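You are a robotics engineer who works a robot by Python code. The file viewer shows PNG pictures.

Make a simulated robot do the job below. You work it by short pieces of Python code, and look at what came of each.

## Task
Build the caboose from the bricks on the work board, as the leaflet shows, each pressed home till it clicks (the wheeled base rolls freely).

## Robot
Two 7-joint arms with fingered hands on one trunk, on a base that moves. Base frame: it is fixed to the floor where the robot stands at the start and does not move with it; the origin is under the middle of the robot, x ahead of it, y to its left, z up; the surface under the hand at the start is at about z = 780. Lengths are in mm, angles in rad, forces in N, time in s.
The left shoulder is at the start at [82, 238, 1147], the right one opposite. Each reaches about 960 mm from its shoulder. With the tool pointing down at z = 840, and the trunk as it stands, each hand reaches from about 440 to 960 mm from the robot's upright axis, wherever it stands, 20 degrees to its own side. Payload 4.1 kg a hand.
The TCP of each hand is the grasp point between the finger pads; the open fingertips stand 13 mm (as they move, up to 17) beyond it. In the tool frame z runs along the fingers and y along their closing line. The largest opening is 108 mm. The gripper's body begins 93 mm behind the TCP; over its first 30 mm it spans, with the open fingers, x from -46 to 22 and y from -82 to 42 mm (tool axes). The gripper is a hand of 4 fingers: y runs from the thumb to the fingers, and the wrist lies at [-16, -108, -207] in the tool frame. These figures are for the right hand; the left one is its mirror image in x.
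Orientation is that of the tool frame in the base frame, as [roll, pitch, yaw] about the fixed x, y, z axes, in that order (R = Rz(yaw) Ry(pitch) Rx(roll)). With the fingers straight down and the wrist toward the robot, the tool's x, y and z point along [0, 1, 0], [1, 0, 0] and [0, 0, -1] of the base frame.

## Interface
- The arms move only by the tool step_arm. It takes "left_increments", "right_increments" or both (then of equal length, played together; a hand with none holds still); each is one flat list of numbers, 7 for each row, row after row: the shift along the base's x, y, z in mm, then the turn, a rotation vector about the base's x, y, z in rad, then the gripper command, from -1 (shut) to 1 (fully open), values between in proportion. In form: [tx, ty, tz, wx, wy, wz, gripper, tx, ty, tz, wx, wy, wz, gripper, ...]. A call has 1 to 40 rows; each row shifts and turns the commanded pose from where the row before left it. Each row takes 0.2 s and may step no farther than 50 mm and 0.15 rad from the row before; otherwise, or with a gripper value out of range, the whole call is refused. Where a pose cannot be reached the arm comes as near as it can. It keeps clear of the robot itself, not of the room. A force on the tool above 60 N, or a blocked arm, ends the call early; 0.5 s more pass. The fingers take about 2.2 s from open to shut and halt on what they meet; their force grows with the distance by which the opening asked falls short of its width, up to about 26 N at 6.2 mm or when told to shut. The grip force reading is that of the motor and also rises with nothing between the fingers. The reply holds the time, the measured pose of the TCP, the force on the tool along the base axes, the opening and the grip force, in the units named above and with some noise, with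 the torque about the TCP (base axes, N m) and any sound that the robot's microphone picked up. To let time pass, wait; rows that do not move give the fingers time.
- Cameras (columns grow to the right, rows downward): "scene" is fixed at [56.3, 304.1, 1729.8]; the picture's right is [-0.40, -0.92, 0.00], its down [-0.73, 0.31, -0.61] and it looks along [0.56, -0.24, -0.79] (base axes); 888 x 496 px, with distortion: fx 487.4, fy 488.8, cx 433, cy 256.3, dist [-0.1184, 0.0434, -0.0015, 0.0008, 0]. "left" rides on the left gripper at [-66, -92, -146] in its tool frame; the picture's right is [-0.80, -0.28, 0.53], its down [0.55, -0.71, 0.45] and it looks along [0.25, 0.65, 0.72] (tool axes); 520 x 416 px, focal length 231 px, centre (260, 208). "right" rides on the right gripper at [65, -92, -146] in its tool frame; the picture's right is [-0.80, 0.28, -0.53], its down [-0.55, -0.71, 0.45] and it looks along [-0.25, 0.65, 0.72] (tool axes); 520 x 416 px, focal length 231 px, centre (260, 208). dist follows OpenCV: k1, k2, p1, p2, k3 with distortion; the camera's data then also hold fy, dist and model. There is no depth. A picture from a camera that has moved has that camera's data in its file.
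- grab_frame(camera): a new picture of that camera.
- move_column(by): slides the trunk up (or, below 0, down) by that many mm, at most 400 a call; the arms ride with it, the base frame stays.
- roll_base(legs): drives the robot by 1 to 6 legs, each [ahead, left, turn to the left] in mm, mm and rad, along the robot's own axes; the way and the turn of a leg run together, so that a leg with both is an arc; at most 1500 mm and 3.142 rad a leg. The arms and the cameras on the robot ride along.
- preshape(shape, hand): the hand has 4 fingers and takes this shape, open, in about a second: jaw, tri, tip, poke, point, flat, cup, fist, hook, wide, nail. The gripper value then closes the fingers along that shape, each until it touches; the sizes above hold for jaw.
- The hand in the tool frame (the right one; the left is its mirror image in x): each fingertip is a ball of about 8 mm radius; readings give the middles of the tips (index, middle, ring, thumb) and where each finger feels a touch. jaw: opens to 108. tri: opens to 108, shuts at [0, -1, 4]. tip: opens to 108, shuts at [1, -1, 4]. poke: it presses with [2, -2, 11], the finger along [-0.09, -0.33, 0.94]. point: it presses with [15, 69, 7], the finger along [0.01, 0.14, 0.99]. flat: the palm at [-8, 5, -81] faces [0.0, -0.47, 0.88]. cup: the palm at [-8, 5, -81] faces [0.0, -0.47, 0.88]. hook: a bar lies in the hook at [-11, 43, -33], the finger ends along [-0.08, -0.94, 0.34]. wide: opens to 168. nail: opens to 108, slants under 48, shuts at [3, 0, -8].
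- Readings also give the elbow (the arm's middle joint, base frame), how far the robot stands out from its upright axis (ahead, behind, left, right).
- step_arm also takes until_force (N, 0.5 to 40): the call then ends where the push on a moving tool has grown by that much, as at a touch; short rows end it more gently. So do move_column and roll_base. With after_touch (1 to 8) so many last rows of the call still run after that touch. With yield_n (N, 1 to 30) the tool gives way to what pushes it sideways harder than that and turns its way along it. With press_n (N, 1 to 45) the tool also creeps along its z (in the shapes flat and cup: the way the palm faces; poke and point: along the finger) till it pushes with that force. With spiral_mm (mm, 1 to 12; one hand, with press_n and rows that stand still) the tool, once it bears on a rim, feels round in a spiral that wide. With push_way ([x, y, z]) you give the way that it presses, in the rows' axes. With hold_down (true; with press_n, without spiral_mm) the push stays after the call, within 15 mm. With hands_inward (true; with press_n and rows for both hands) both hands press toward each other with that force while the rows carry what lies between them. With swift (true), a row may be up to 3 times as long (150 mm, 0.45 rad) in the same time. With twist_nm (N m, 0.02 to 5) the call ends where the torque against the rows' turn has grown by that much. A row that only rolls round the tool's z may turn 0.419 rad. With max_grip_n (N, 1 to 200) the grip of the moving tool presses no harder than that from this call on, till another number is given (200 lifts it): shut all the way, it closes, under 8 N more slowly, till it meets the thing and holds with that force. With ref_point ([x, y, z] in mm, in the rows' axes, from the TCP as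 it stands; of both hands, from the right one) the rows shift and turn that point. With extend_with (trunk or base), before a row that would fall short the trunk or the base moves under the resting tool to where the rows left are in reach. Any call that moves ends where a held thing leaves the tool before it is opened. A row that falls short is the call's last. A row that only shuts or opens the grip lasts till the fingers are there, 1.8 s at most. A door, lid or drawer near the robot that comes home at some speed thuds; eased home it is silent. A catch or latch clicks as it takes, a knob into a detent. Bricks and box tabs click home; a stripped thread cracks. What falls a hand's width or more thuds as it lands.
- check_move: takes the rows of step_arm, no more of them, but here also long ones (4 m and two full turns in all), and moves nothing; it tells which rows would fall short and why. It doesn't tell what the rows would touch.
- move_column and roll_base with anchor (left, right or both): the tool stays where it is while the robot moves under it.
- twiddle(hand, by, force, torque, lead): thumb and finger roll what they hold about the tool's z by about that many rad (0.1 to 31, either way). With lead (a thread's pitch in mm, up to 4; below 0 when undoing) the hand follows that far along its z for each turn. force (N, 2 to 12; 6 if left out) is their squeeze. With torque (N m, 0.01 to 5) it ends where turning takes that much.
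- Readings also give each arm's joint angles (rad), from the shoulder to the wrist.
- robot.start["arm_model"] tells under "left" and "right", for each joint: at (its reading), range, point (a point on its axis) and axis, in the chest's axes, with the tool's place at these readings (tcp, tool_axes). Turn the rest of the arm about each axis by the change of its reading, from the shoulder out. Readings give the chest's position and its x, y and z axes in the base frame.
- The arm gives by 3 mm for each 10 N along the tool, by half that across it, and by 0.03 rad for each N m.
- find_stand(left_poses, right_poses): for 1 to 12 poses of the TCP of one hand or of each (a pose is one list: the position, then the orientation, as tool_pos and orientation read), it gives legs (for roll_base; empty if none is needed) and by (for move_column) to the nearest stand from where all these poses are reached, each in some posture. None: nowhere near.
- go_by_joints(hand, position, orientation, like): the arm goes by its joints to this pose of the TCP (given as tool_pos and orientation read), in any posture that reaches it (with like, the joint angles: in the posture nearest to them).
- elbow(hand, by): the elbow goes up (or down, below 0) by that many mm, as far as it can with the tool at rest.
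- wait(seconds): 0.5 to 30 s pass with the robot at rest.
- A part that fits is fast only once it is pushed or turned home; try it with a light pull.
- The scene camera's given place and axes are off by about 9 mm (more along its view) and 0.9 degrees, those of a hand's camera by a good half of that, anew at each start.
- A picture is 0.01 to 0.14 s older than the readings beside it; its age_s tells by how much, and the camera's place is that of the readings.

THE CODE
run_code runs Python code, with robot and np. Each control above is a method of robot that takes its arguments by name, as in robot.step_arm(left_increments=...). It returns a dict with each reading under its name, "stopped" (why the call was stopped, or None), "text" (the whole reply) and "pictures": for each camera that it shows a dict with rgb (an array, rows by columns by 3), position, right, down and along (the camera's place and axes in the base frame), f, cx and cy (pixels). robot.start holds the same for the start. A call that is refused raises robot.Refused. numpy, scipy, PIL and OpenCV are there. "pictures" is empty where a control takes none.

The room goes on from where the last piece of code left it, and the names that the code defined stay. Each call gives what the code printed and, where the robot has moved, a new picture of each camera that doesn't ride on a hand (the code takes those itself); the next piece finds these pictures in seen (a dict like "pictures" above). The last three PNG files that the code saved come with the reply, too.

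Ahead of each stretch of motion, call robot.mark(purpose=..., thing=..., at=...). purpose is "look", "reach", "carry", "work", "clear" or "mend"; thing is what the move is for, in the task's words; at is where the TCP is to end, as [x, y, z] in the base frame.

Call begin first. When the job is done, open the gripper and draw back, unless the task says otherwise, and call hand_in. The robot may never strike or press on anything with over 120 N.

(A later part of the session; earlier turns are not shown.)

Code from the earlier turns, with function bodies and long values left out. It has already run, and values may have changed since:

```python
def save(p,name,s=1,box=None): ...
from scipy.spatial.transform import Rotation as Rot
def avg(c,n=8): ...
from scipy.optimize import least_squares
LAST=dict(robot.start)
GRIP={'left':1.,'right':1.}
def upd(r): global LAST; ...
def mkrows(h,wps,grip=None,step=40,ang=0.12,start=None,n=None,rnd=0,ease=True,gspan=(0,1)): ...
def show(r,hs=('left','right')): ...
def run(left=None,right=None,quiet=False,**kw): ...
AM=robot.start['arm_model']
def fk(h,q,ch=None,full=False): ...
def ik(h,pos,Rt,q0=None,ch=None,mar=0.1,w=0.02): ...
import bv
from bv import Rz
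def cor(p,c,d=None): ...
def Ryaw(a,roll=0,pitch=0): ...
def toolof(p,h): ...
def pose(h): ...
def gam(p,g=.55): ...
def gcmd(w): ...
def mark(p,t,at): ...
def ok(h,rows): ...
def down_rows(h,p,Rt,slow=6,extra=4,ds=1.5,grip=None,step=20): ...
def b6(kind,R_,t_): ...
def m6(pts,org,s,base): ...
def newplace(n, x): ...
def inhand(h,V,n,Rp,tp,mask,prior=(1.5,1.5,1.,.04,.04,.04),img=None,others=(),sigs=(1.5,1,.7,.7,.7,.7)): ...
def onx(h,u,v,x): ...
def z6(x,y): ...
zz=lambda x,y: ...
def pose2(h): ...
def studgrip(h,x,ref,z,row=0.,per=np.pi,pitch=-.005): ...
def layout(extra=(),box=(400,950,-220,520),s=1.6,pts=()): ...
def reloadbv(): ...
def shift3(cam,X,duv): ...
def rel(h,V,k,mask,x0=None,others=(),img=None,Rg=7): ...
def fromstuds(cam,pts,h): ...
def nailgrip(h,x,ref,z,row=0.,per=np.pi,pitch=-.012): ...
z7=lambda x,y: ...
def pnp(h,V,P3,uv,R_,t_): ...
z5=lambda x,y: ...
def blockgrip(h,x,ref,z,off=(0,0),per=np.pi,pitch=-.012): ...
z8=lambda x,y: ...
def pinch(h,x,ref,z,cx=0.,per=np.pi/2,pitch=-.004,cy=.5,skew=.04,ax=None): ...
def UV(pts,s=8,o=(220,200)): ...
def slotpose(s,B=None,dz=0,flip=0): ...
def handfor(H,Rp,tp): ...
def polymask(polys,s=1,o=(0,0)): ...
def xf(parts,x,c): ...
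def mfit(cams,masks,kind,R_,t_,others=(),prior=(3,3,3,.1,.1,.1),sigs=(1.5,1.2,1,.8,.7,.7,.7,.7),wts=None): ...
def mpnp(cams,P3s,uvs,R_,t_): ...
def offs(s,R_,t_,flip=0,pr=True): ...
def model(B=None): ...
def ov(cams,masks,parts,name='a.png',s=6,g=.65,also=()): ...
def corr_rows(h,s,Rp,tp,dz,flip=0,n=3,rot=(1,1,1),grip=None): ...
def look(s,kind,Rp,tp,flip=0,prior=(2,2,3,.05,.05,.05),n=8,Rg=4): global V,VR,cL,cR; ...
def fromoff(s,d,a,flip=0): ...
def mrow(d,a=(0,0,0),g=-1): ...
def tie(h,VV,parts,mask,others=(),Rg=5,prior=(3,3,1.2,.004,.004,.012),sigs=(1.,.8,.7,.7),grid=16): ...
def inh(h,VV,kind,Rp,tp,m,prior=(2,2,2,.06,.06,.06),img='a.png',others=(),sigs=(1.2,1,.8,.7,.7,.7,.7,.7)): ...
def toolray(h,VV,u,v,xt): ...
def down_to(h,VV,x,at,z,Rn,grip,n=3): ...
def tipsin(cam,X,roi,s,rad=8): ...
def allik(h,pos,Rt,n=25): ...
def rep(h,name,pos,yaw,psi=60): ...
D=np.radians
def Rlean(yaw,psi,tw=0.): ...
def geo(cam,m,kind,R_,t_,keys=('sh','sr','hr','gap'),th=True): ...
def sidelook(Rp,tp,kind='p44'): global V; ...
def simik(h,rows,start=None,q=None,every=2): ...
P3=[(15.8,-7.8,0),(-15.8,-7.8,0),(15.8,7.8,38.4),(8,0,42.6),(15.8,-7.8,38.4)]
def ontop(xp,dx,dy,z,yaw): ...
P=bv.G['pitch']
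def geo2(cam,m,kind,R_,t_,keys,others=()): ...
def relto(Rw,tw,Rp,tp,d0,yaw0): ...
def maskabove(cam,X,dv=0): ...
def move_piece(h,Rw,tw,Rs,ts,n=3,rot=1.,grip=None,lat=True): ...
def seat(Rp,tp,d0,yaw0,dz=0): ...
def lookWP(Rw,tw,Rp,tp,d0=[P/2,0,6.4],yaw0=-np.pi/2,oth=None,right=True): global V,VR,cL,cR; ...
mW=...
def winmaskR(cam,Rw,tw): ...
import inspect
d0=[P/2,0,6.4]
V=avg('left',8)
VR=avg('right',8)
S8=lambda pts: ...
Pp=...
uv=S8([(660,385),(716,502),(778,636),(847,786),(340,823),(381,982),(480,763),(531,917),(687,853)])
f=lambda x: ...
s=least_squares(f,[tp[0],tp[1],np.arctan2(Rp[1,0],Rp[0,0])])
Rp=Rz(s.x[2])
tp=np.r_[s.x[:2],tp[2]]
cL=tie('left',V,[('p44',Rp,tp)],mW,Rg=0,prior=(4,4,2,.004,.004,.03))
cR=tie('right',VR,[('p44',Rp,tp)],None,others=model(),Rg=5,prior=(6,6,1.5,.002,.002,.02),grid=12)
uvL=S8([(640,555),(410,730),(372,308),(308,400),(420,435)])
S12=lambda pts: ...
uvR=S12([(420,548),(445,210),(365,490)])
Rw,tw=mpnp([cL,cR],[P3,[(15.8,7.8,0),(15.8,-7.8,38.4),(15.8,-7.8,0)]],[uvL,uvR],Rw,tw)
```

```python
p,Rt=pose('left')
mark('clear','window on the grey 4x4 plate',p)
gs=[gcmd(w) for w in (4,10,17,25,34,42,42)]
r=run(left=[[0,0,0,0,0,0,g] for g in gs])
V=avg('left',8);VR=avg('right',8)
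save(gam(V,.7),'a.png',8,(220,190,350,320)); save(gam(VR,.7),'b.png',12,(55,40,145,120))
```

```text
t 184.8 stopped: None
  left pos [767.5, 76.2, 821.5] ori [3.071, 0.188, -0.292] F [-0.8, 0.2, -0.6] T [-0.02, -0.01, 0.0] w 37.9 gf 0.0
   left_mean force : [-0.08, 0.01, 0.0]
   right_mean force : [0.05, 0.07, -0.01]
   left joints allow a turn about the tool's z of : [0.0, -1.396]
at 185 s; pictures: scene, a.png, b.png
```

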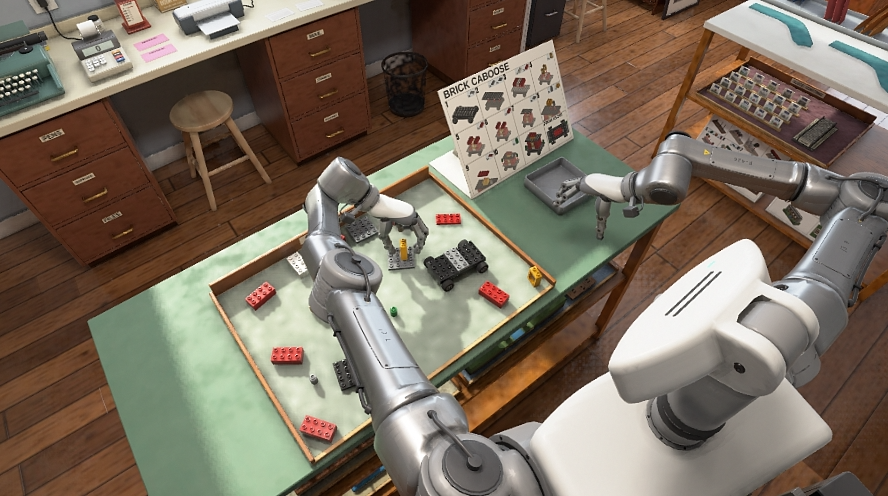

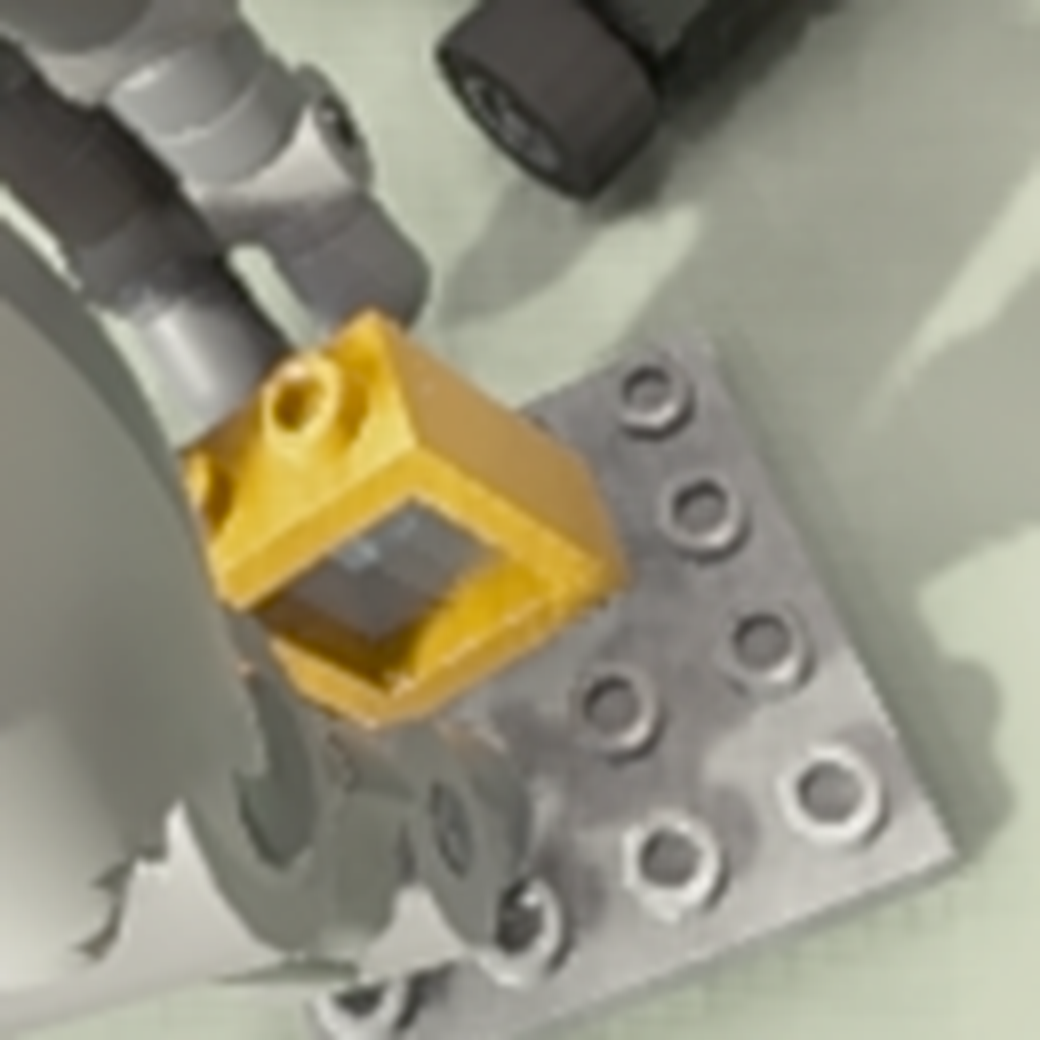

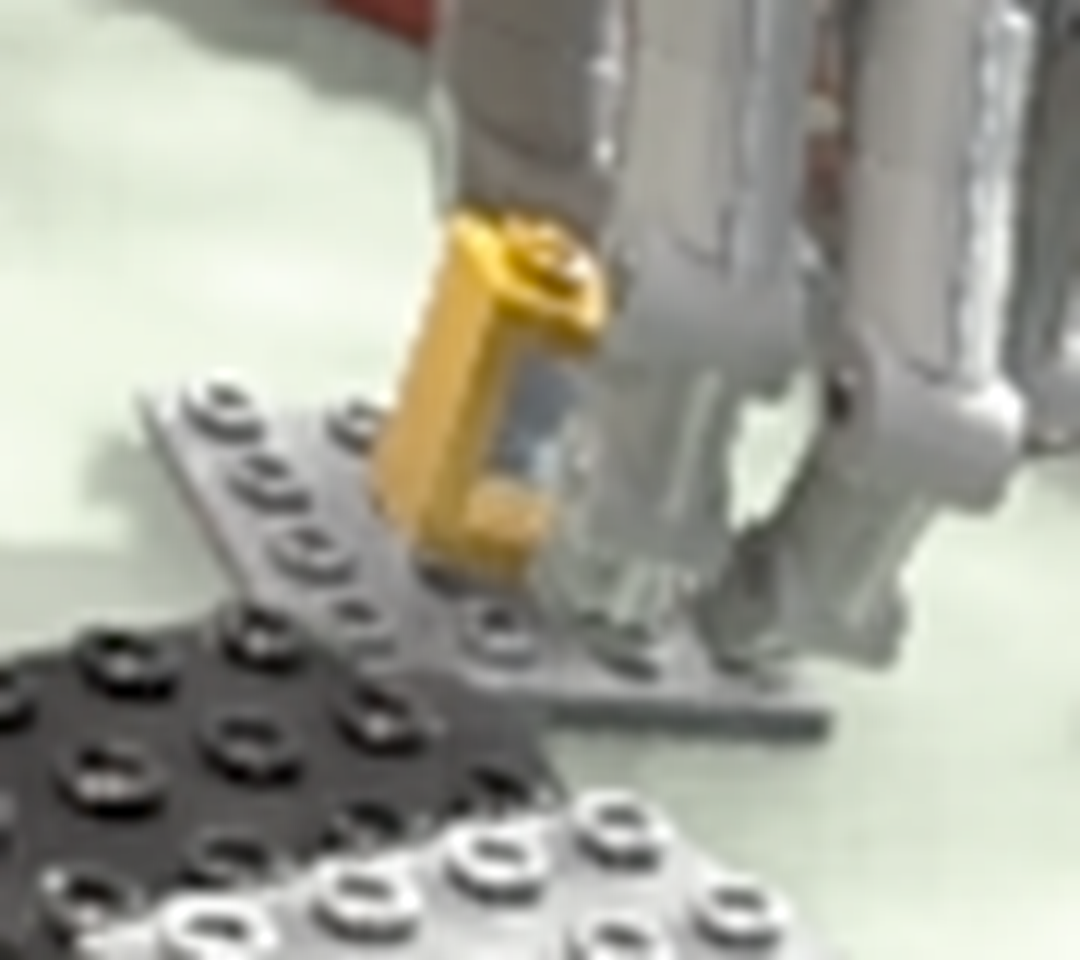

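```python
cL=cor(V,'left')
uv=S8([(651,395),(700,512),(762,643),(829,793),(666,858),(607,708)])
Pq=[Pp[0],Pp[1],Pp[2],Pp[3],Pp[8],(-.5*P,-.5*P,10.6)]
f=lambda x:(bv.proj(cL,np.array(Pq)@Rz(x[2]).T+np.r_[x[:2],tp[2]])-np.array(uv)).ravel()
s=least_squares(f,[tp[0],tp[1],np.arctan2(Rp[1,0],Rp[0,0])]);print(s.x[:2],np.degrees(s.x[2]),np.abs(s.fun).max())
Rp=Rz(s.x[2]);tp=np.r_[s.x[:2],tp[2]];yawp=s.x[2]
Rn=Ryaw(yawp)
p,Rt=pose('left');print(p,Rt.round(2),Rn.round(2))
c=tp+Rp@[P/2-2,0,0]
a1=np.r_[p[:2]+(Rp@[0,1,0])[:2],850];a2=np.r_[(c+Rp@[0,9,0])[:2],866]
rows=mkrows('left',[(a1,Rot.from_matrix([Rt,Rn]).mean().as_matrix()),(a2,Rn)],n=6,grip=-1,gspan=(.66,1))
print(rows.round(2)); print(ok('left',rows))
```

```text
[763.21  88.13] -108.10278281828876 0.651212195981401
[767.45  75.59 819.87] [[ 0.94 -0.27 -0.2 ]
 [-0.28 -0.96 -0.01]
 [-0.19  0.07 -0.98]] [[ 0.95 -0.31 -0.  ]
 [-0.31 -0.95 -0.  ]
 [ 0.    0.   -1.  ]]
[[ 0.21 -0.07  6.63  0.   -0.02 -0.   -0.21]
 [ 0.38 -0.12 12.05  0.   -0.04 -0.01 -0.21]
 [ 0.39 -0.03 11.77  0.   -0.04 -0.01 -0.21]
 [ 0.6   1.76  6.4   0.   -0.04 -0.01 -0.23]
 [ 0.6   1.76  6.4   0.   -0.04 -0.01 -0.62]
 [ 0.27  0.79  2.88  0.   -0.02 -0.   -1.  ]]
True
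at 185 s; pictures: scene
```

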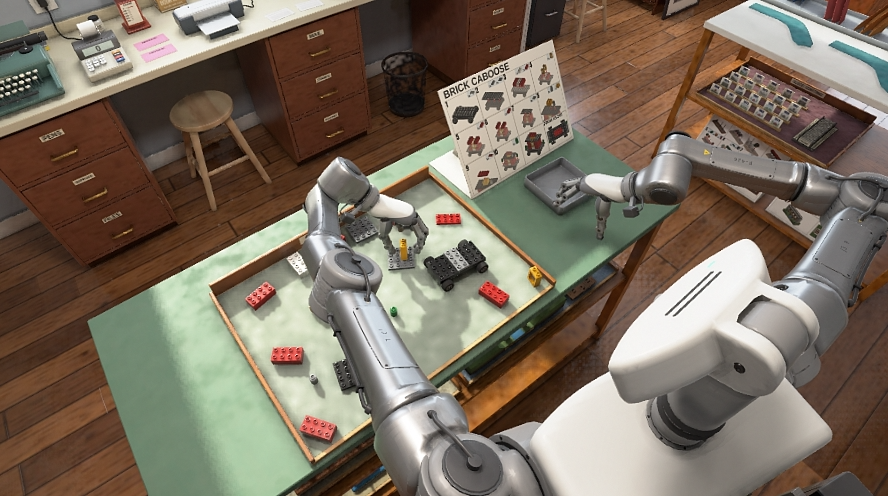

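```python
rows=mkrows('left',[(a1,Rot.from_matrix([Rt,Rn]).mean().as_matrix()),(a2,Rn)],n=6,grip=-1,gspan=(.83,1))
rows=np.vstack([rows,[0,0,0,0,0,0,-1]])
mark('reach','top of the window on the grey 4x4 plate',a2)
r=run(left=rows)
print(LAST['left_fingertips'],LAST['left_joint angles'])
V=avg('left',8);VR=avg('right',8)
save(gam(V,.7),'a.png',7,(220,190,350,320)); save(gam(VR,.7),'b.png',10,(55,30,145,120))
```

```text
t 187.4 stopped: None
  left pos [768.3, 81.9, 867.1] ori [3.141, 0.003, -0.312] F [0.8, 1.0, 0.0] T [-0.03, 0.07, -0.04] w 0.0 gf 18.0
   left joints allow a turn about the tool's z of : [0.524, -1.396]
[[-9.0, 3.7, 4.3], [8.7, 3.8, 3.7], [27.4, -7.5, -60.0], [-1.0, -6.2, 3.6]] [1.468, 0.63, -1.754, 0.84, -0.524, 1.213, 1.433]
at 187 s; pictures: scene, a.png, b.png
```

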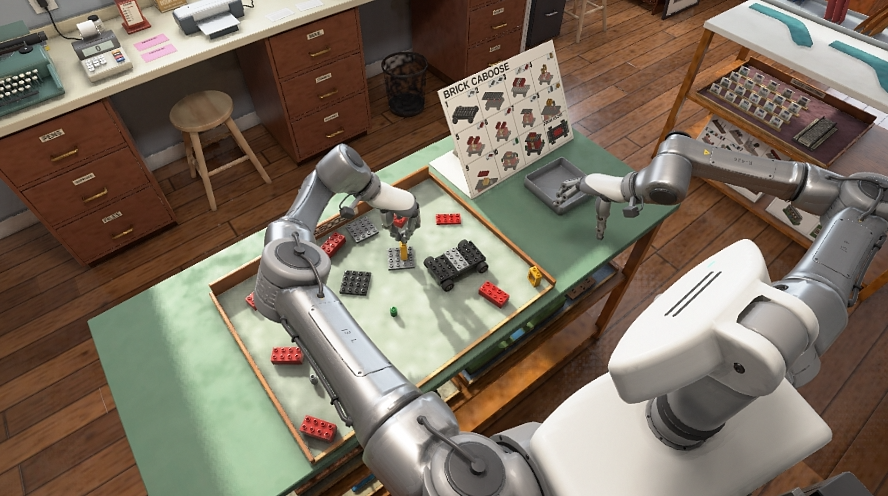

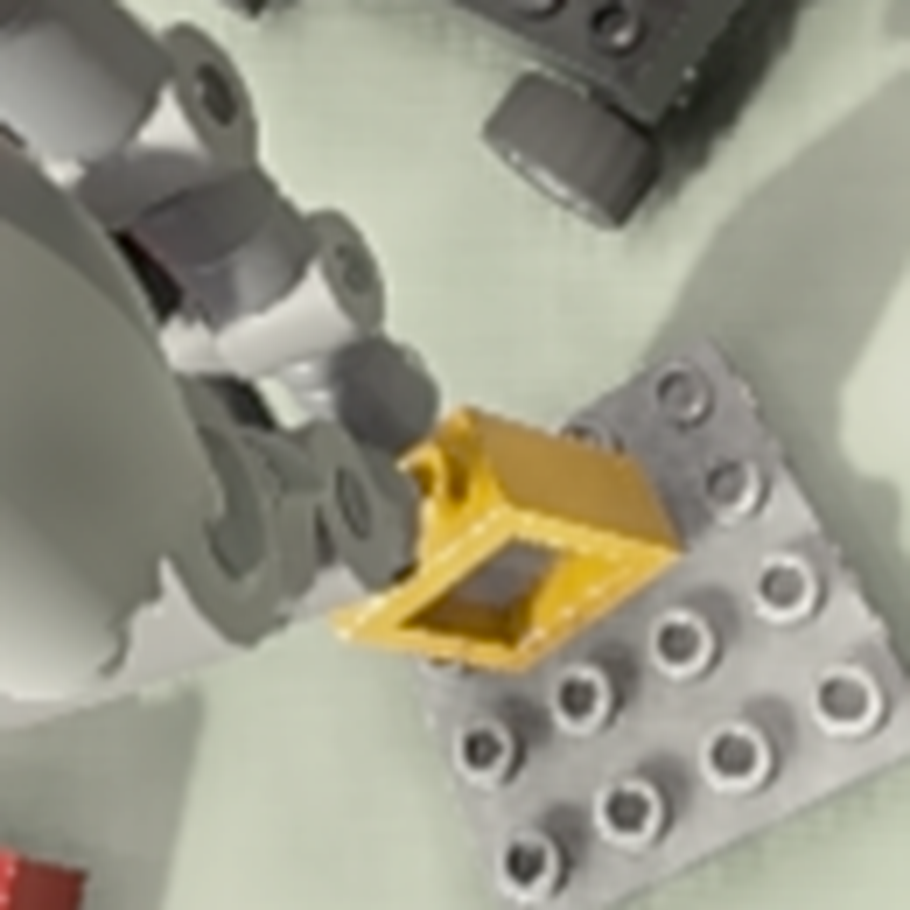

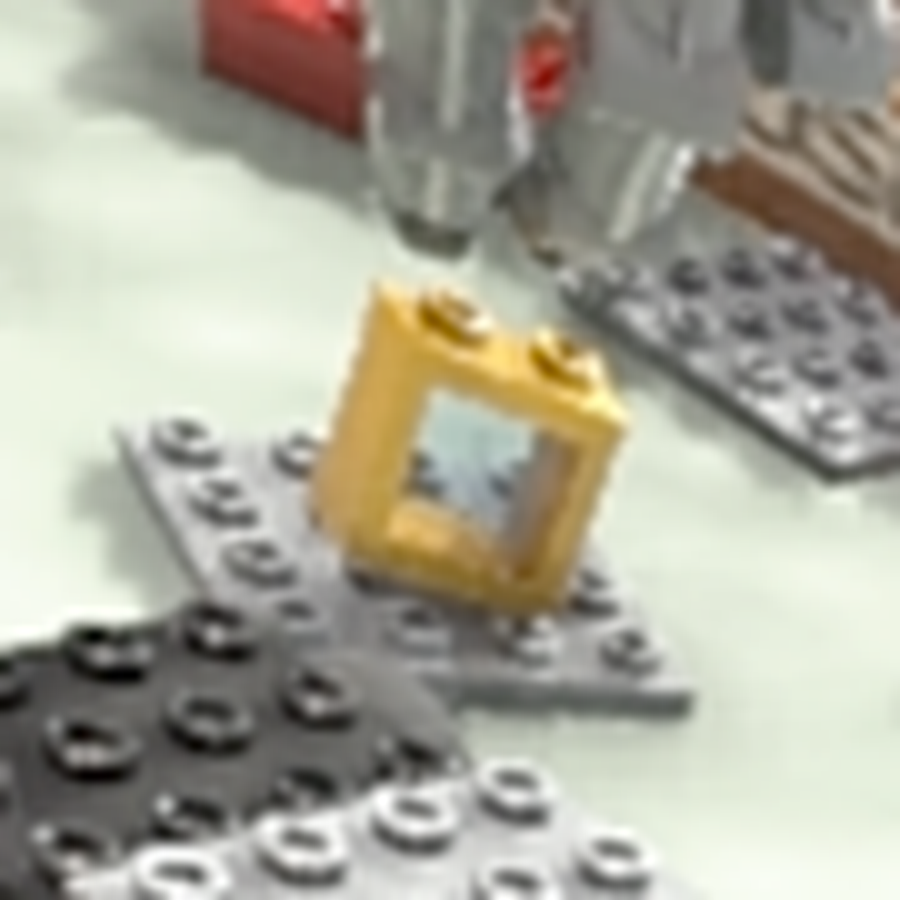

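```python
mW2=polymask([[(0,0),(150,0),(270,60),(290,190),(400,230),(450,380),(440,450),(425,590),(330,620),(250,660),(100,700),(0,740)]],7,(220,190));mW2[:, :222]=1;mW2[:190,:260]=1
cL=tie('left',V,[('p44',Rp,tp)],mW2,others=[('win',Rw,tw)],Rg=6,prior=(4,4,2,.004,.004,.03),sigs=(1.2,1,.8,.7,.7),grid=12)
cR=tie('right',VR,[('p44',Rp,tp)],None,others=model()+[('win',Rw,tw)],Rg=5,prior=(6,6,1.5,.002,.002,.02),grid=12)
Rw,tw=mfit([cL,cR],[mW2,None],'win',Rw,tw,others=[('p44',Rp,tp)])
relto(Rw,tw,Rp,tp,d0,-np.pi/2)
ov([cL,cR],[mW2,None],[('win',Rw,tw),('p44',Rp,tp)],s=7)
def tcp_tied(h,V,c):
    p,Rt=toolof(V,h);x,cc=c['tie'];Q=Rot.from_rotvec(x[3:6]).as_matrix();return cc+Q.T@(p-cc-x[:3]),Q.T@Rt
pt,Rtt=tcp_tied('left',V,cL);print('TCP in plate frame',(pt-tp)@Rp, 'top studs',(np.array([[8,0,42.6],[-8,0,42.6]])@Rw.T+tw-tp)@Rp)
```

```text
tie left [-0.62  0.89  0.88 -0.15  0.01  0.54] sc 27 coarse [1. 0.] 0.53/0.13
  tie right [-0.07  3.76  0.25  0.01 -0.01  0.2 ] sc 26 coarse [-1. -1.] 0.45/0.25
  mfit d [ 0.81 -0.27 -0.7   1.77 -0.98 -5.69] sd [0.15 0.16 0.12 0.29 0.3  0.31] sc [18, 26] last 0.04
  rel [-0.03 -0.2   4.52] rot deg [-15.15   1.34  -0.1 ]
TCP in plate frame [ 6.23  6.97 78.42] top studs [[ 8.93  3.21 54.12]
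 [ 8.91 18.65 49.94]]
at 187 s; pictures: a.png
```

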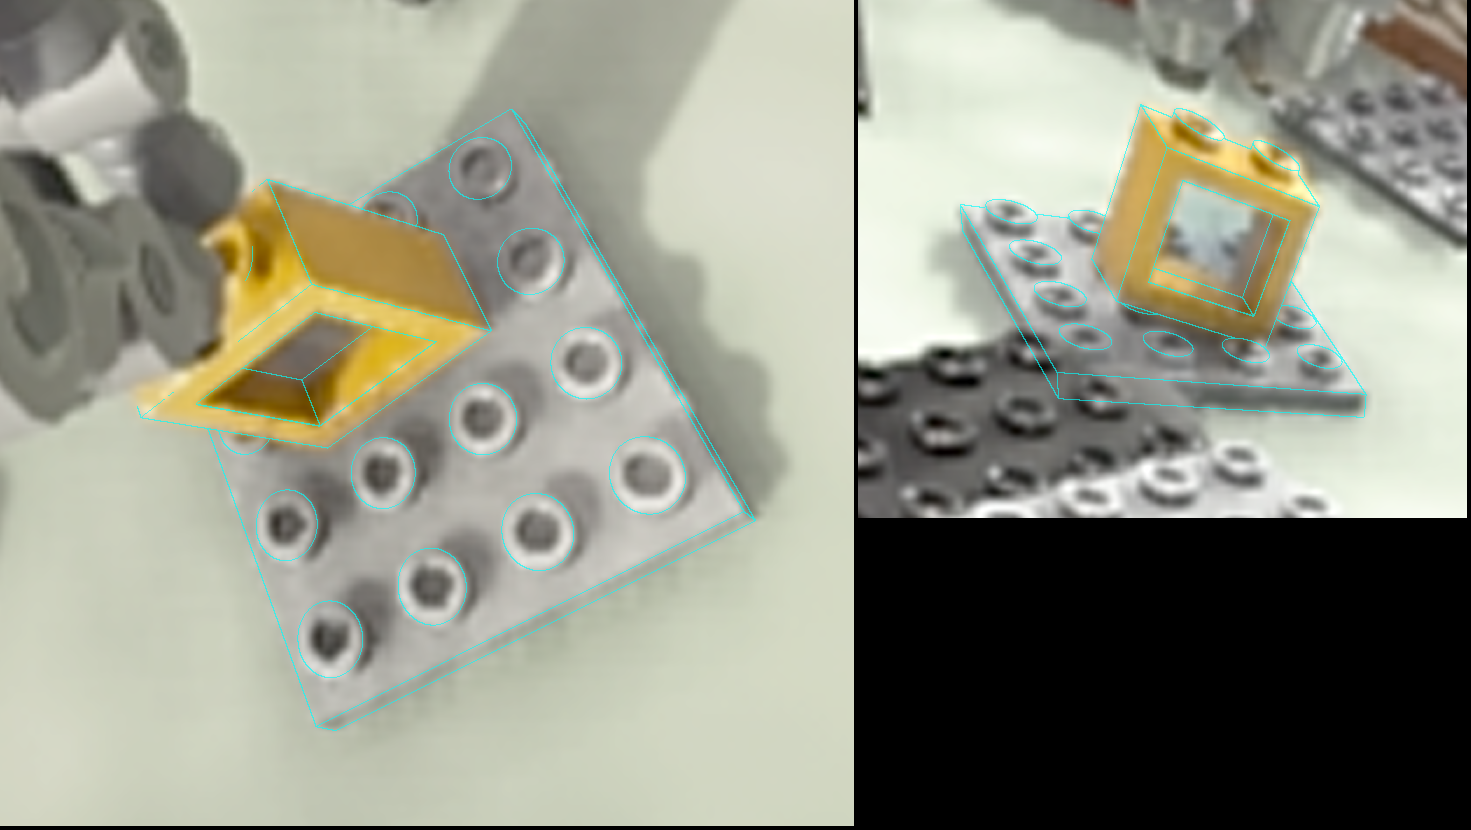

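```python
st=np.array([(0,-1.5,-4),(0,-1.5,-3),(0,-1.5,-2.5),(0,-1.5,-2.5),(0,-1,-2),(0,0,-2)])@Rp.T
rows=np.c_[st,np.zeros((6,3)),-np.ones(6)]
p,_=pose('left');mark('work','window onto the grey 4x4 plate',p+st.sum(0))
r=run(left=rows,until_force=6)
V=avg('left',8);VR=avg('right',8)
save(gam(V,.7),'a.png',7,(220,190,350,320)); save(gam(VR,.7),'b.png',10,(55,30,145,120))
```

```text
t 189.1 stopped: None
  left pos [761.3, 84.8, 850.6] ori [3.139, 0.003, -0.312] F [-0.2, -0.6, 2.4] T [-0.04, 0.0, 0.02] w 0.0 gf 17.8
   left joints allow a turn about the tool's z of : [0.524, -1.396]
at 190 s; pictures: scene, a.png, b.png
```

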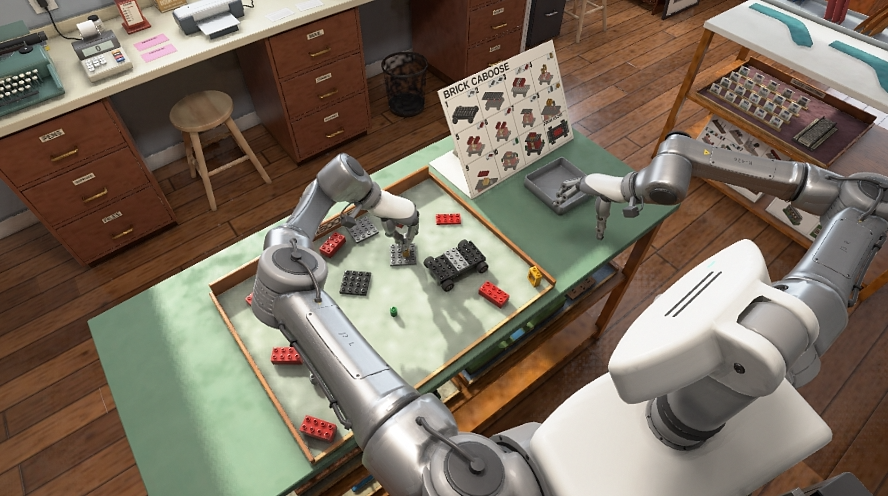

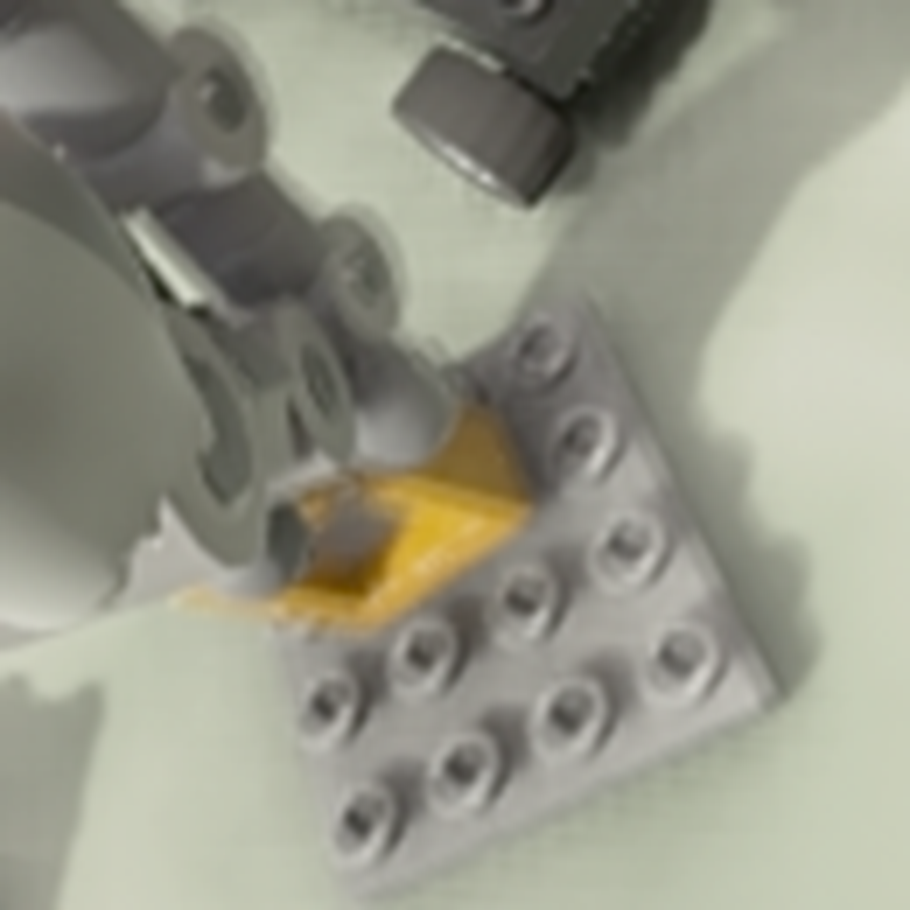

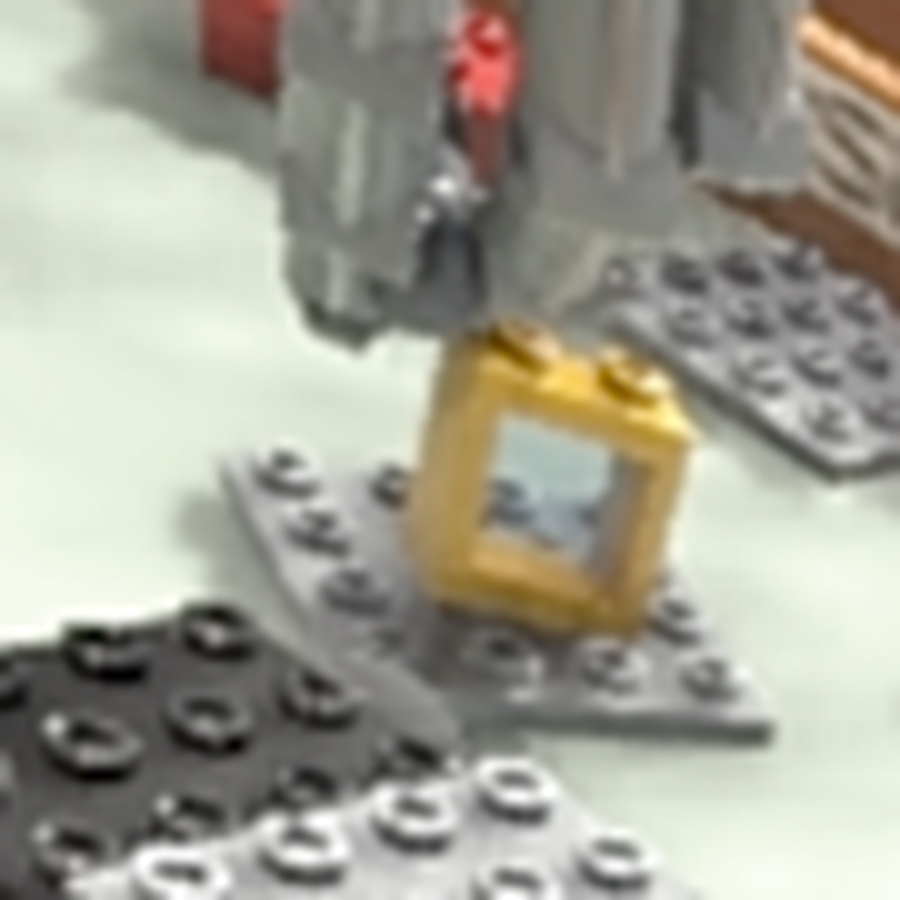

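```python
print(LAST['left_fingertips'],LAST.get('left_touch'))
V=avg('left',8);VR=avg('right',8)
save(gam(V,.7),'a.png',7,(220,190,350,320)); save(gam(VR,.7),'b.png',10,(55,30,145,120))
```

```text
[[-10.4, 3.6, 3.5], [10.2, -4.4, -0.2], [26.9, -5.4, -68.9], [-5.0, 9.8, -3.3]] [[-10.4, -1.2, 3.7], [13.9, -0.5, 2.7], None, [0.5, -9.1, 3.1]]
at 190 s; pictures: a.png, b.png
```

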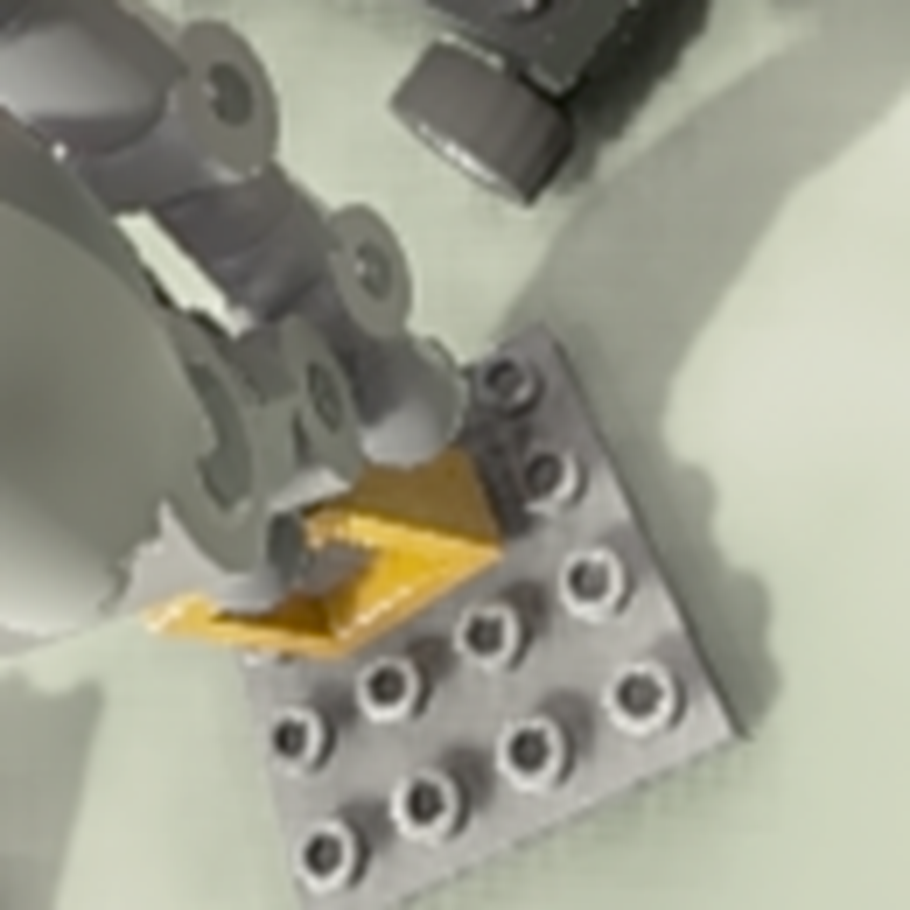

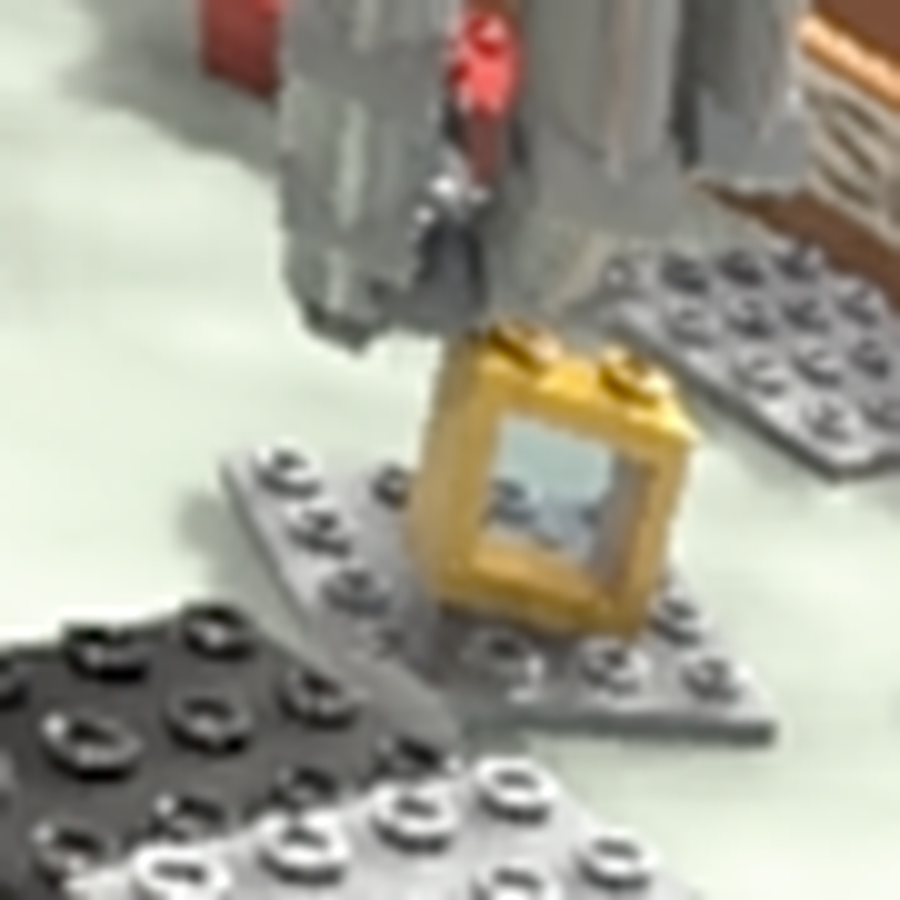

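```python
def plate_from_studs(V,h,Pq,uv,Rp,tp):
    c=cor(V,h);f=lambda x:(bv.proj(c,np.array(Pq)@Rz(x[2]).T+np.r_[x[:2],tp[2]])-np.array(uv)).ravel()
    s=least_squares(f,[tp[0],tp[1],np.arctan2(Rp[1,0],Rp[0,0])]);print('  plate',s.x[:2],np.degrees(s.x[2]).round(1),'res',np.abs(s.fun).max().round(2))
    return Rz(s.x[2]),np.r_[s.x[:2],tp[2]]
S7=lambda pts:UV(pts,7,(220,190));S10=lambda pts:UV(pts,10,(55,30))
Rp,tp=plate_from_studs(V,'left',Pp,S7([(506,380),(547,473),(591,579),(641,694),(293,738),(324,855),(388,686),(428,802),(530,749)]),Rp,tp)
mW2=polymask([[(0,0),(250,0),(290,190),(410,230),(475,400),(440,465),(370,490),(310,520),(300,600),(160,600),(100,650),(0,680)]],7,(220,190));mW2[:, :222]=1;mW2[:190,:260]=1
Rw,tw=seat(Rp,tp,d0,-np.pi/2,dz=2.2);Rw=Rot.from_rotvec(Rp[:,0]*D(-8)).as_matrix()@Rw
cL=tie('left',V,[('p44',Rp,tp)],mW2,others=[('win',Rw,tw)],Rg=3,prior=(4,4,2,.004,.004,.03),sigs=(1.2,1,.8,.7,.7),grid=12)
cR=tie('right',VR,[('p44',Rp,tp)],None,others=model()+[('win',Rw,tw)],Rg=5,prior=(6,6,1.5,.002,.002,.02),grid=12)
Rw,tw=mfit([cL,cR],[mW2,None],'win',Rw,tw,others=[('p44',Rp,tp)])
relto(Rw,tw,Rp,tp,d0,-np.pi/2)
ov([cL,cR],[mW2,None],[('win',Rw,tw),('p44',Rp,tp)],s=7)
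pt,Rtt=tcp_tied('left',V,cL);print('TCP in plate frame',(pt-tp)@Rp, 'top studs',(np.array([[8,0,42.6],[-8,0,42.6]])@Rw.T+tw-tp)@Rp)
```

```text
plate [772.61  80.77] -109.0 res 0.31
  tie left [ 0.16 -0.16  0.32 -0.08 -0.02 -0.05] sc 27 coarse [0. 0.] 0.57/0.21
  tie right [ 0.09  2.08 -0.19  0.03  0.01  0.15] sc 26 coarse [-1. -1.] 0.50/0.32
  mfit d [-0.5   0.5   1.53 -1.19  4.32 -0.71] sd [0.18 0.18 0.14 0.38 0.4  0.32] sc [18, 26] last 0.05
  rel [-0.31 -0.64  3.73] rot deg [-11.7   -2.48  -0.88]
TCP in plate frame [ -0.61 -11.99  60.9 ] top studs [[ 5.73  0.18 53.43]
 [ 6.04 15.85 50.19]]
at 190 s; pictures: a.png
```

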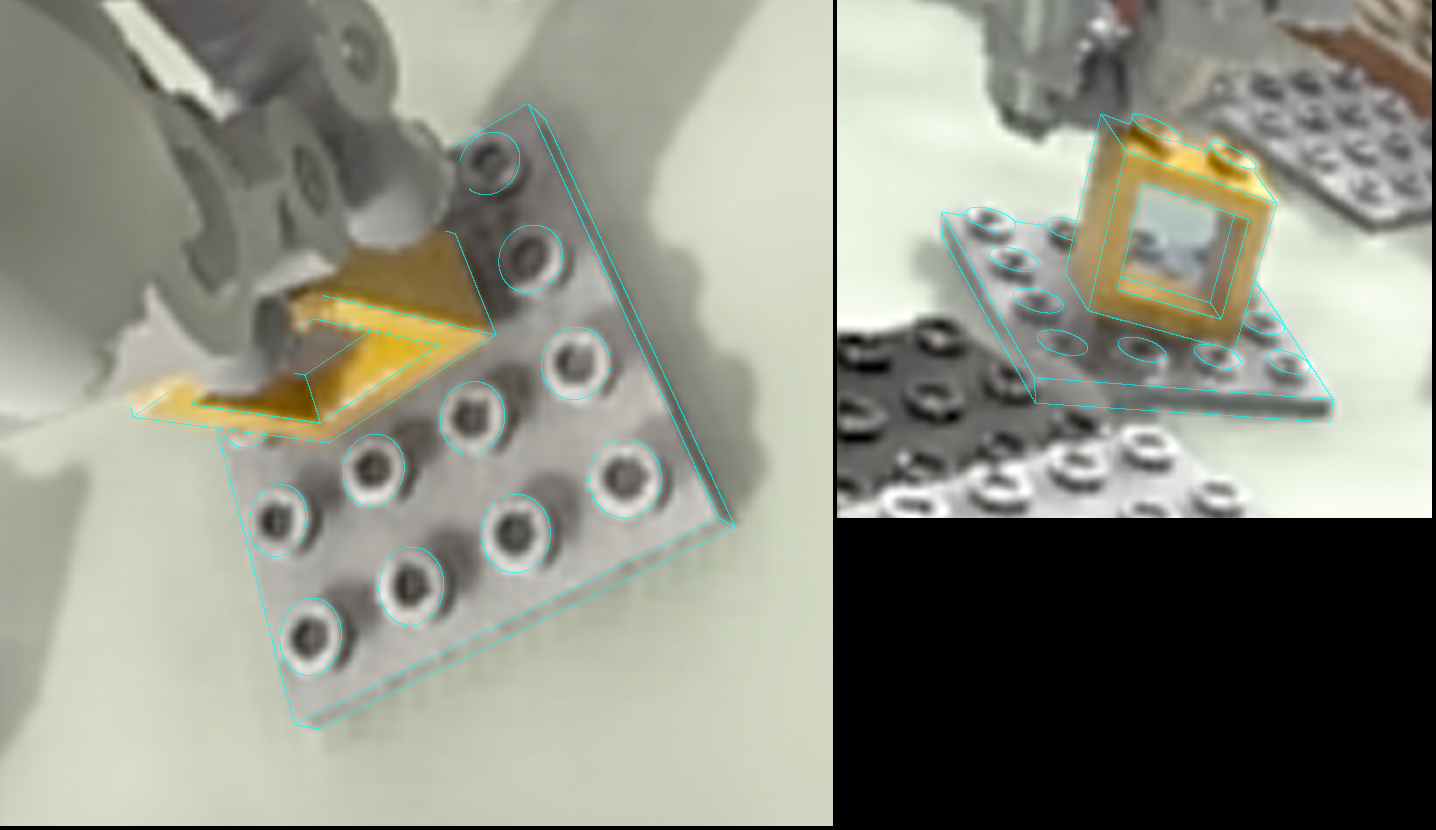

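```python
yawp=np.arctan2(Rp[1,0],Rp[0,0]);Rn=Ryaw(yawp+np.pi/2)
PK={'left':np.array([-2,-2,11.]),'right':np.array([2,-2,11.])}
tgt=tp+Rp@[6.5,-4.6,54.5]
p,Rt=pose('left')
a2=tgt+[0,0,16]-Rn@PK['left']
rows=mkrows('left',[(p+[0,0,14],Rt),(a2,Rn)],grip=gcmd(20),gspan=(.1,.3),ang=.14)
print(len(rows),a2,ok('left',rows));simik('left',rows)
print(np.array(AM['left']['range']).round(2))
```

```text
13 [768.69  77.36 870.1 ] True
0 [ 1.46  0.66 -1.75  0.9  -0.53  1.17  1.47] 0.0 el [ 522.  346. 1148.]
2 [ 1.47  0.75 -1.77  1.07 -0.56  0.93  1.72] 0.0 el [ 512.  374. 1161.]
4 [ 1.52  0.81 -1.83  1.22 -0.6   0.69  2.  ] 0.0 el [ 504.  391. 1182.]
6 [ 1.61  0.83 -1.97  1.34 -0.64  0.46  2.32] 0.0 el [ 500.  391. 1215.]
8 [ 1.78  0.79 -2.23  1.44 -0.64  0.23  2.68] 0.0 el [ 501.  363. 1265.]
10 [ 1.93  0.69 -2.47  1.51 -0.49  0.05  2.9 ] 2.0 el [ 502.  319. 1305.]
12 [ 1.91  0.71 -2.47  1.53 -0.36  0.01  2.9 ] 7.2 el [ 501.  328. 1300.]
  end q [ 1.91  0.71 -2.47  1.53 -0.36  0.01  2.9 ] margin 0.10 max step 0.18
[[-1.15  2.97]
 [-0.4   2.57]
 [-2.57  2.57]
 [ 0.03  2.51]
 [-2.86  2.86]
 [-2.01  2.01]
 [-3.    3.  ]]
at 190 s; pictures: scene
```

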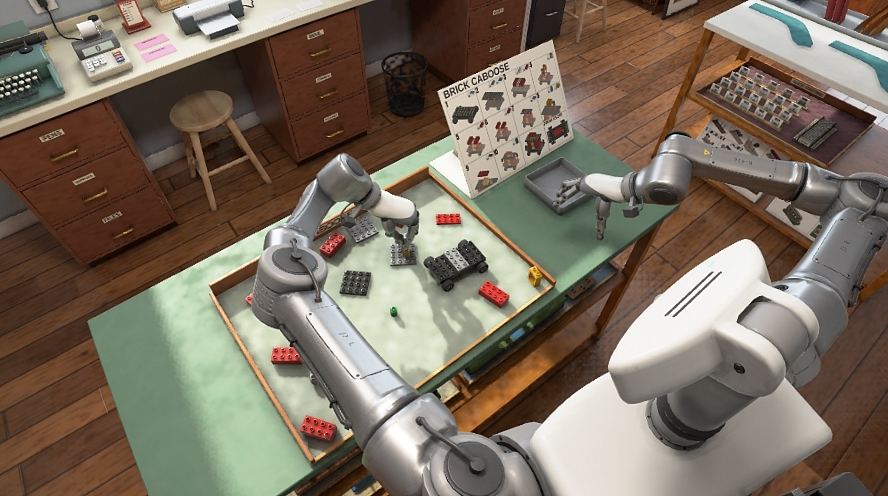

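```python
def lst(h,pos,yaw,n=30,top=5):
    s=allik(h,np.array(pos,float),Ryaw(D(yaw)),n);s.sort(key=lambda a:-a[0]);print(h,pos,yaw)
    seen_=[]
    for m,q,el,_ in s:
        if any(np.abs(q-u).max()<.6 for u in seen_): continue
        seen_.append(q);print('   mar %.2f'%m,q.round(2),'el',el.round())
        if len(seen_)>=top: break
lst('left',(768,77,850),-19);lst('left',(677,30,880),8.5);lst('left',(677,30,880),-81.5);lst('left',(889,149,830),10);lst('left',(768,77,850),-109)
print(robot.start['left_joint angles'],robot.start['right_joint angles'])
```

```text
left (768, 77, 850) -19
   mar 0.78 [ 1.63  0.78 -1.79  1.46 -1.88  0.66 -2.2 ] el [ 509.  370. 1221.]
   mar 0.72 [ 1.    0.68 -1.03  1.79  0.7  -1.25  0.93] el [ 468.  400. 1009.]
   mar 0.70 [ 1.44  0.83 -1.67  1.82  0.8  -0.86  1.34] el [ 497.  406. 1161.]
   mar 0.36 [ 0.69  0.01 -0.23  1.67  0.15 -1.65  0.17] el [403. 203. 861.]
   mar 0.35 [ 0.96  0.62 -0.69  1.5  -2.35  1.29 -2.66] el [469. 388. 998.]
left (677, 30, 880) 8.5
   mar 0.71 [ 1.84  0.64 -1.85  1.75 -2.    1.1  -1.31] el [ 515.  295. 1284.]
   mar 0.43 [ 1.33  0.66 -1.17  1.78 -2.32  1.57 -1.65] el [ 515.  358. 1116.]
   mar 0.42 [ 1.57  0.72 -1.71  2.09  0.83 -1.39  2.04] el [ 518.  352. 1194.]
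   mar 0.13 [ 2.15  0.47 -2.43  2.08  0.86 -0.76  2.54] el [ 483.  212. 1368.]
   mar 0.10 [ 0.59 -0.3  -0.31  1.82 -0.46 -1.87  0.46] el [342.  95. 847.]
left (677, 30, 880) -81.5
   mar 0.67 [ 1.62  0.84 -1.9   1.53 -0.69  0.54  2.15] el [ 499.  392. 1221.]
   mar 0.65 [ 0.97  0.66 -0.8   1.86  1.37 -1.26 -0.23] el [ 466.  400. 1004.]
   mar 0.64 [ 1.57  0.88 -1.64  1.87  1.79 -0.58 -0.24] el [ 494.  405. 1213.]
   mar 0.55 [ 1.27  0.81 -1.28  1.46 -1.27  0.9   2.46] el [ 490.  415. 1112.]
   mar 0.47 [ 0.85  0.44 -0.41  1.45 -1.92  1.54  2.44] el [456. 341. 941.]
left (889, 149, 830) 10
   mar 0.85 [ 1.52  0.63 -1.71  0.93 -1.83  0.83 -2.12] el [ 528.  326. 1167.]
   mar 0.83 [ 1.18  0.6  -1.22  1.29  0.72 -1.17  1.25] el [ 505.  353. 1054.]
   mar 0.71 [ 1.52  0.66 -1.85  1.34  1.01 -0.85  1.56] el [ 524.  341. 1167.]
   mar 0.42 [ 1.16  0.56 -0.84  1.   -2.44  1.18 -2.35] el [ 507.  343. 1050.]
   mar 0.32 [ 0.94 -0.09  0.12  1.07 -0.27 -1.35  0.38] el [457. 155. 932.]
left (768, 77, 850) -109
   mar 0.78 [ 1.45  0.6  -1.76  0.81 -0.53  1.21  1.41] el [ 526.  327. 1134.]
   mar 0.73 [ 1.34  0.62 -1.21  1.15  2.07 -1.27 -1.23] el [ 521.  342. 1115.]
   mar 0.23 [ 1.07  0.3  -0.2   0.71 -2.    1.77  1.55] el [503. 272. 999.]
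   mar 0.20 [ 1.72 -0.2   2.28  1.17  1.8   1.76  0.59] el [ 501.   63. 1147.]
   mar 0.11 [ 1.55 -0.24  1.65  0.77 -0.77 -1.9  -2.05] el [ 500.   71. 1103.]
[0.586, 1.347, -0.079, 2.328, 1.255, -1.649, 0.909] [1.435, 0.993, -0.885, 2.04, -1.958, 1.693, -1.883]
at 190 s; pictures: none, as the robot has not moved
```

```python
def jpath(h,q0,q1,n=8):
    for s in np.linspace(0,1,n+1):
        q=q0+(q1-q0)*s;p_,R_,pts,axs=fk(h,q,None,True);print('   %.2f'%s,p_.round(),'z',R_[:,2].round(2),'el',pts[3].round())
q0,_,_=ik('left',p+[0,0,30],Rt,np.array(LAST['left_joint angles']))
for like in ([1.2,.75,-1.3,1.8,.75,-1.1,1.1],[1.5,.83,-1.75,1.8,.8,-.8,1.4]):
    q1,e1,e2=ik('left',a2+[0,0,15],Rn,np.array(like));print(q0.round(2),q1.round(2),e1);jpath('left',q0,q1)
```

```text
[ 1.48  0.67 -1.75  0.9  -0.53  1.2   1.46] [ 1.22  0.81 -1.27  1.84  0.83 -1.13  1.09] 0.0014293974371758704
   0.00 [757.  84. 883.] z [-0. -0. -1.] el [ 522.  345. 1156.]
   0.12 [784.  20. 906.] z [ 0.12 -0.23 -0.96] el [ 519.  354. 1148.]
   0.25 [812. -20. 938.] z [ 0.24 -0.38 -0.89] el [ 516.  363. 1140.]
   0.38 [840. -35. 966.] z [ 0.35 -0.44 -0.83] el [ 512.  372. 1132.]
   0.50 [861. -29. 978.] z [ 0.41 -0.42 -0.81] el [ 507.  381. 1124.]
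   0.62 [868. -10. 971.] z [ 0.41 -0.35 -0.84] el [ 503.  390. 1117.]
   0.75 [856.  17. 948.] z [ 0.34 -0.26 -0.91] el [ 497.  399. 1110.]
   0.88 [821.  45. 917.] z [ 0.2  -0.14 -0.97] el [ 492.  408. 1103.]
   1.00 [764.  76. 888.] z [ 0.  0. -1.] el [ 486.  417. 1096.]
[ 1.48  0.67 -1.75  0.9  -0.53  1.2   1.46] [ 1.56  0.86 -1.75  1.85  0.88 -0.83  1.36] 0.0016318277497900833
   0.00 [757.  84. 883.] z [-0. -0. -1.] el [ 522.  345. 1156.]
   0.12 [777.  31. 909.] z [ 0.09 -0.18 -0.98] el [ 520.  353. 1162.]
   0.25 [797.  -6. 937.] z [ 0.17 -0.31 -0.94] el [ 517.  360. 1169.]
   0.38 [817. -25. 960.] z [ 0.23 -0.38 -0.9 ] el [ 514.  367. 1175.]
   0.50 [833. -28. 972.] z [ 0.28 -0.38 -0.88] el [ 511.  375. 1181.]
   0.62 [840. -16. 967.] z [ 0.29 -0.34 -0.9 ] el [ 508.  382. 1187.]
   0.75 [833.   7. 948.] z [ 0.24 -0.26 -0.93] el [ 504.  389. 1193.]
   0.88 [809.  38. 919.] z [ 0.15 -0.14 -0.98] el [ 500.  396. 1199.]
   1.00 [764.  76. 888.] z [ 0.  0. -1.] el [ 496.  403. 1204.]
at 190 s; pictures: none, as the robot has not moved
```

```python
def gbj(h,pos,R_,like):
    r=upd(robot.go_by_joints(hand=h,position=[float(x) for x in pos],orientation=[float(x) for x in Rot.from_matrix(R_).as_euler('xyz')],like=[float(x) for x in like]));show(r,[h]);print('  q',r[h+'_joint angles']);return r
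def shape(h,s):
    r=upd(robot.preshape(shape=s,hand=h));GRIP[h]=1.;print('  shape',s,r[h+'_fingertips'],r[h+'_tool_pos']);return r
mark('reach','top of the window on the grey 4x4 plate',a2)
r=run(left=[[0,0,12,0,0,0,-1],[0,0,18,0,0,0,gcmd(20)]])
shape('left','poke')
r=gbj('left',a2,Rn,[1.3,.82,-1.4,1.83,.82,-1.05,1.2])
V=avg('left',8);VR=avg('right',8)
save(gam(V,.7),'a.png',2); save(gam(VR,.7),'b.png',10,(55,20,155,120))
```

```text
t 190.4 stopped: None
  left pos [761.4, 85.9, 880.4] ori [3.141, 0.001, -0.312] F [-0.2, 0.0, 0.6] T [0.02, 0.02, -0.02] w 15.3 gf 0.1
   left joints allow a turn about the tool's z of : [0.698, -1.396]
  shape poke [[-1.7, 4.1, 3.5], [9.8, -4.0, -48.7], [26.0, -8.0, -53.4], [-6.3, -1.6, -40.5]] [761.4, 85.9, 880.3]
t 195.0 stopped: None
  left pos [767.9, 77.3, 869.1] ori [3.14, 0.004, 1.244] F [0.1, -0.3, -0.3] T [-0.01, 0.04, 0.01] w 0.1 gf 0.2
  q [1.257, 0.819, -1.372, 1.829, 0.81, -1.051, 1.154]
at 195 s; pictures: scene, a.png, b.png
```

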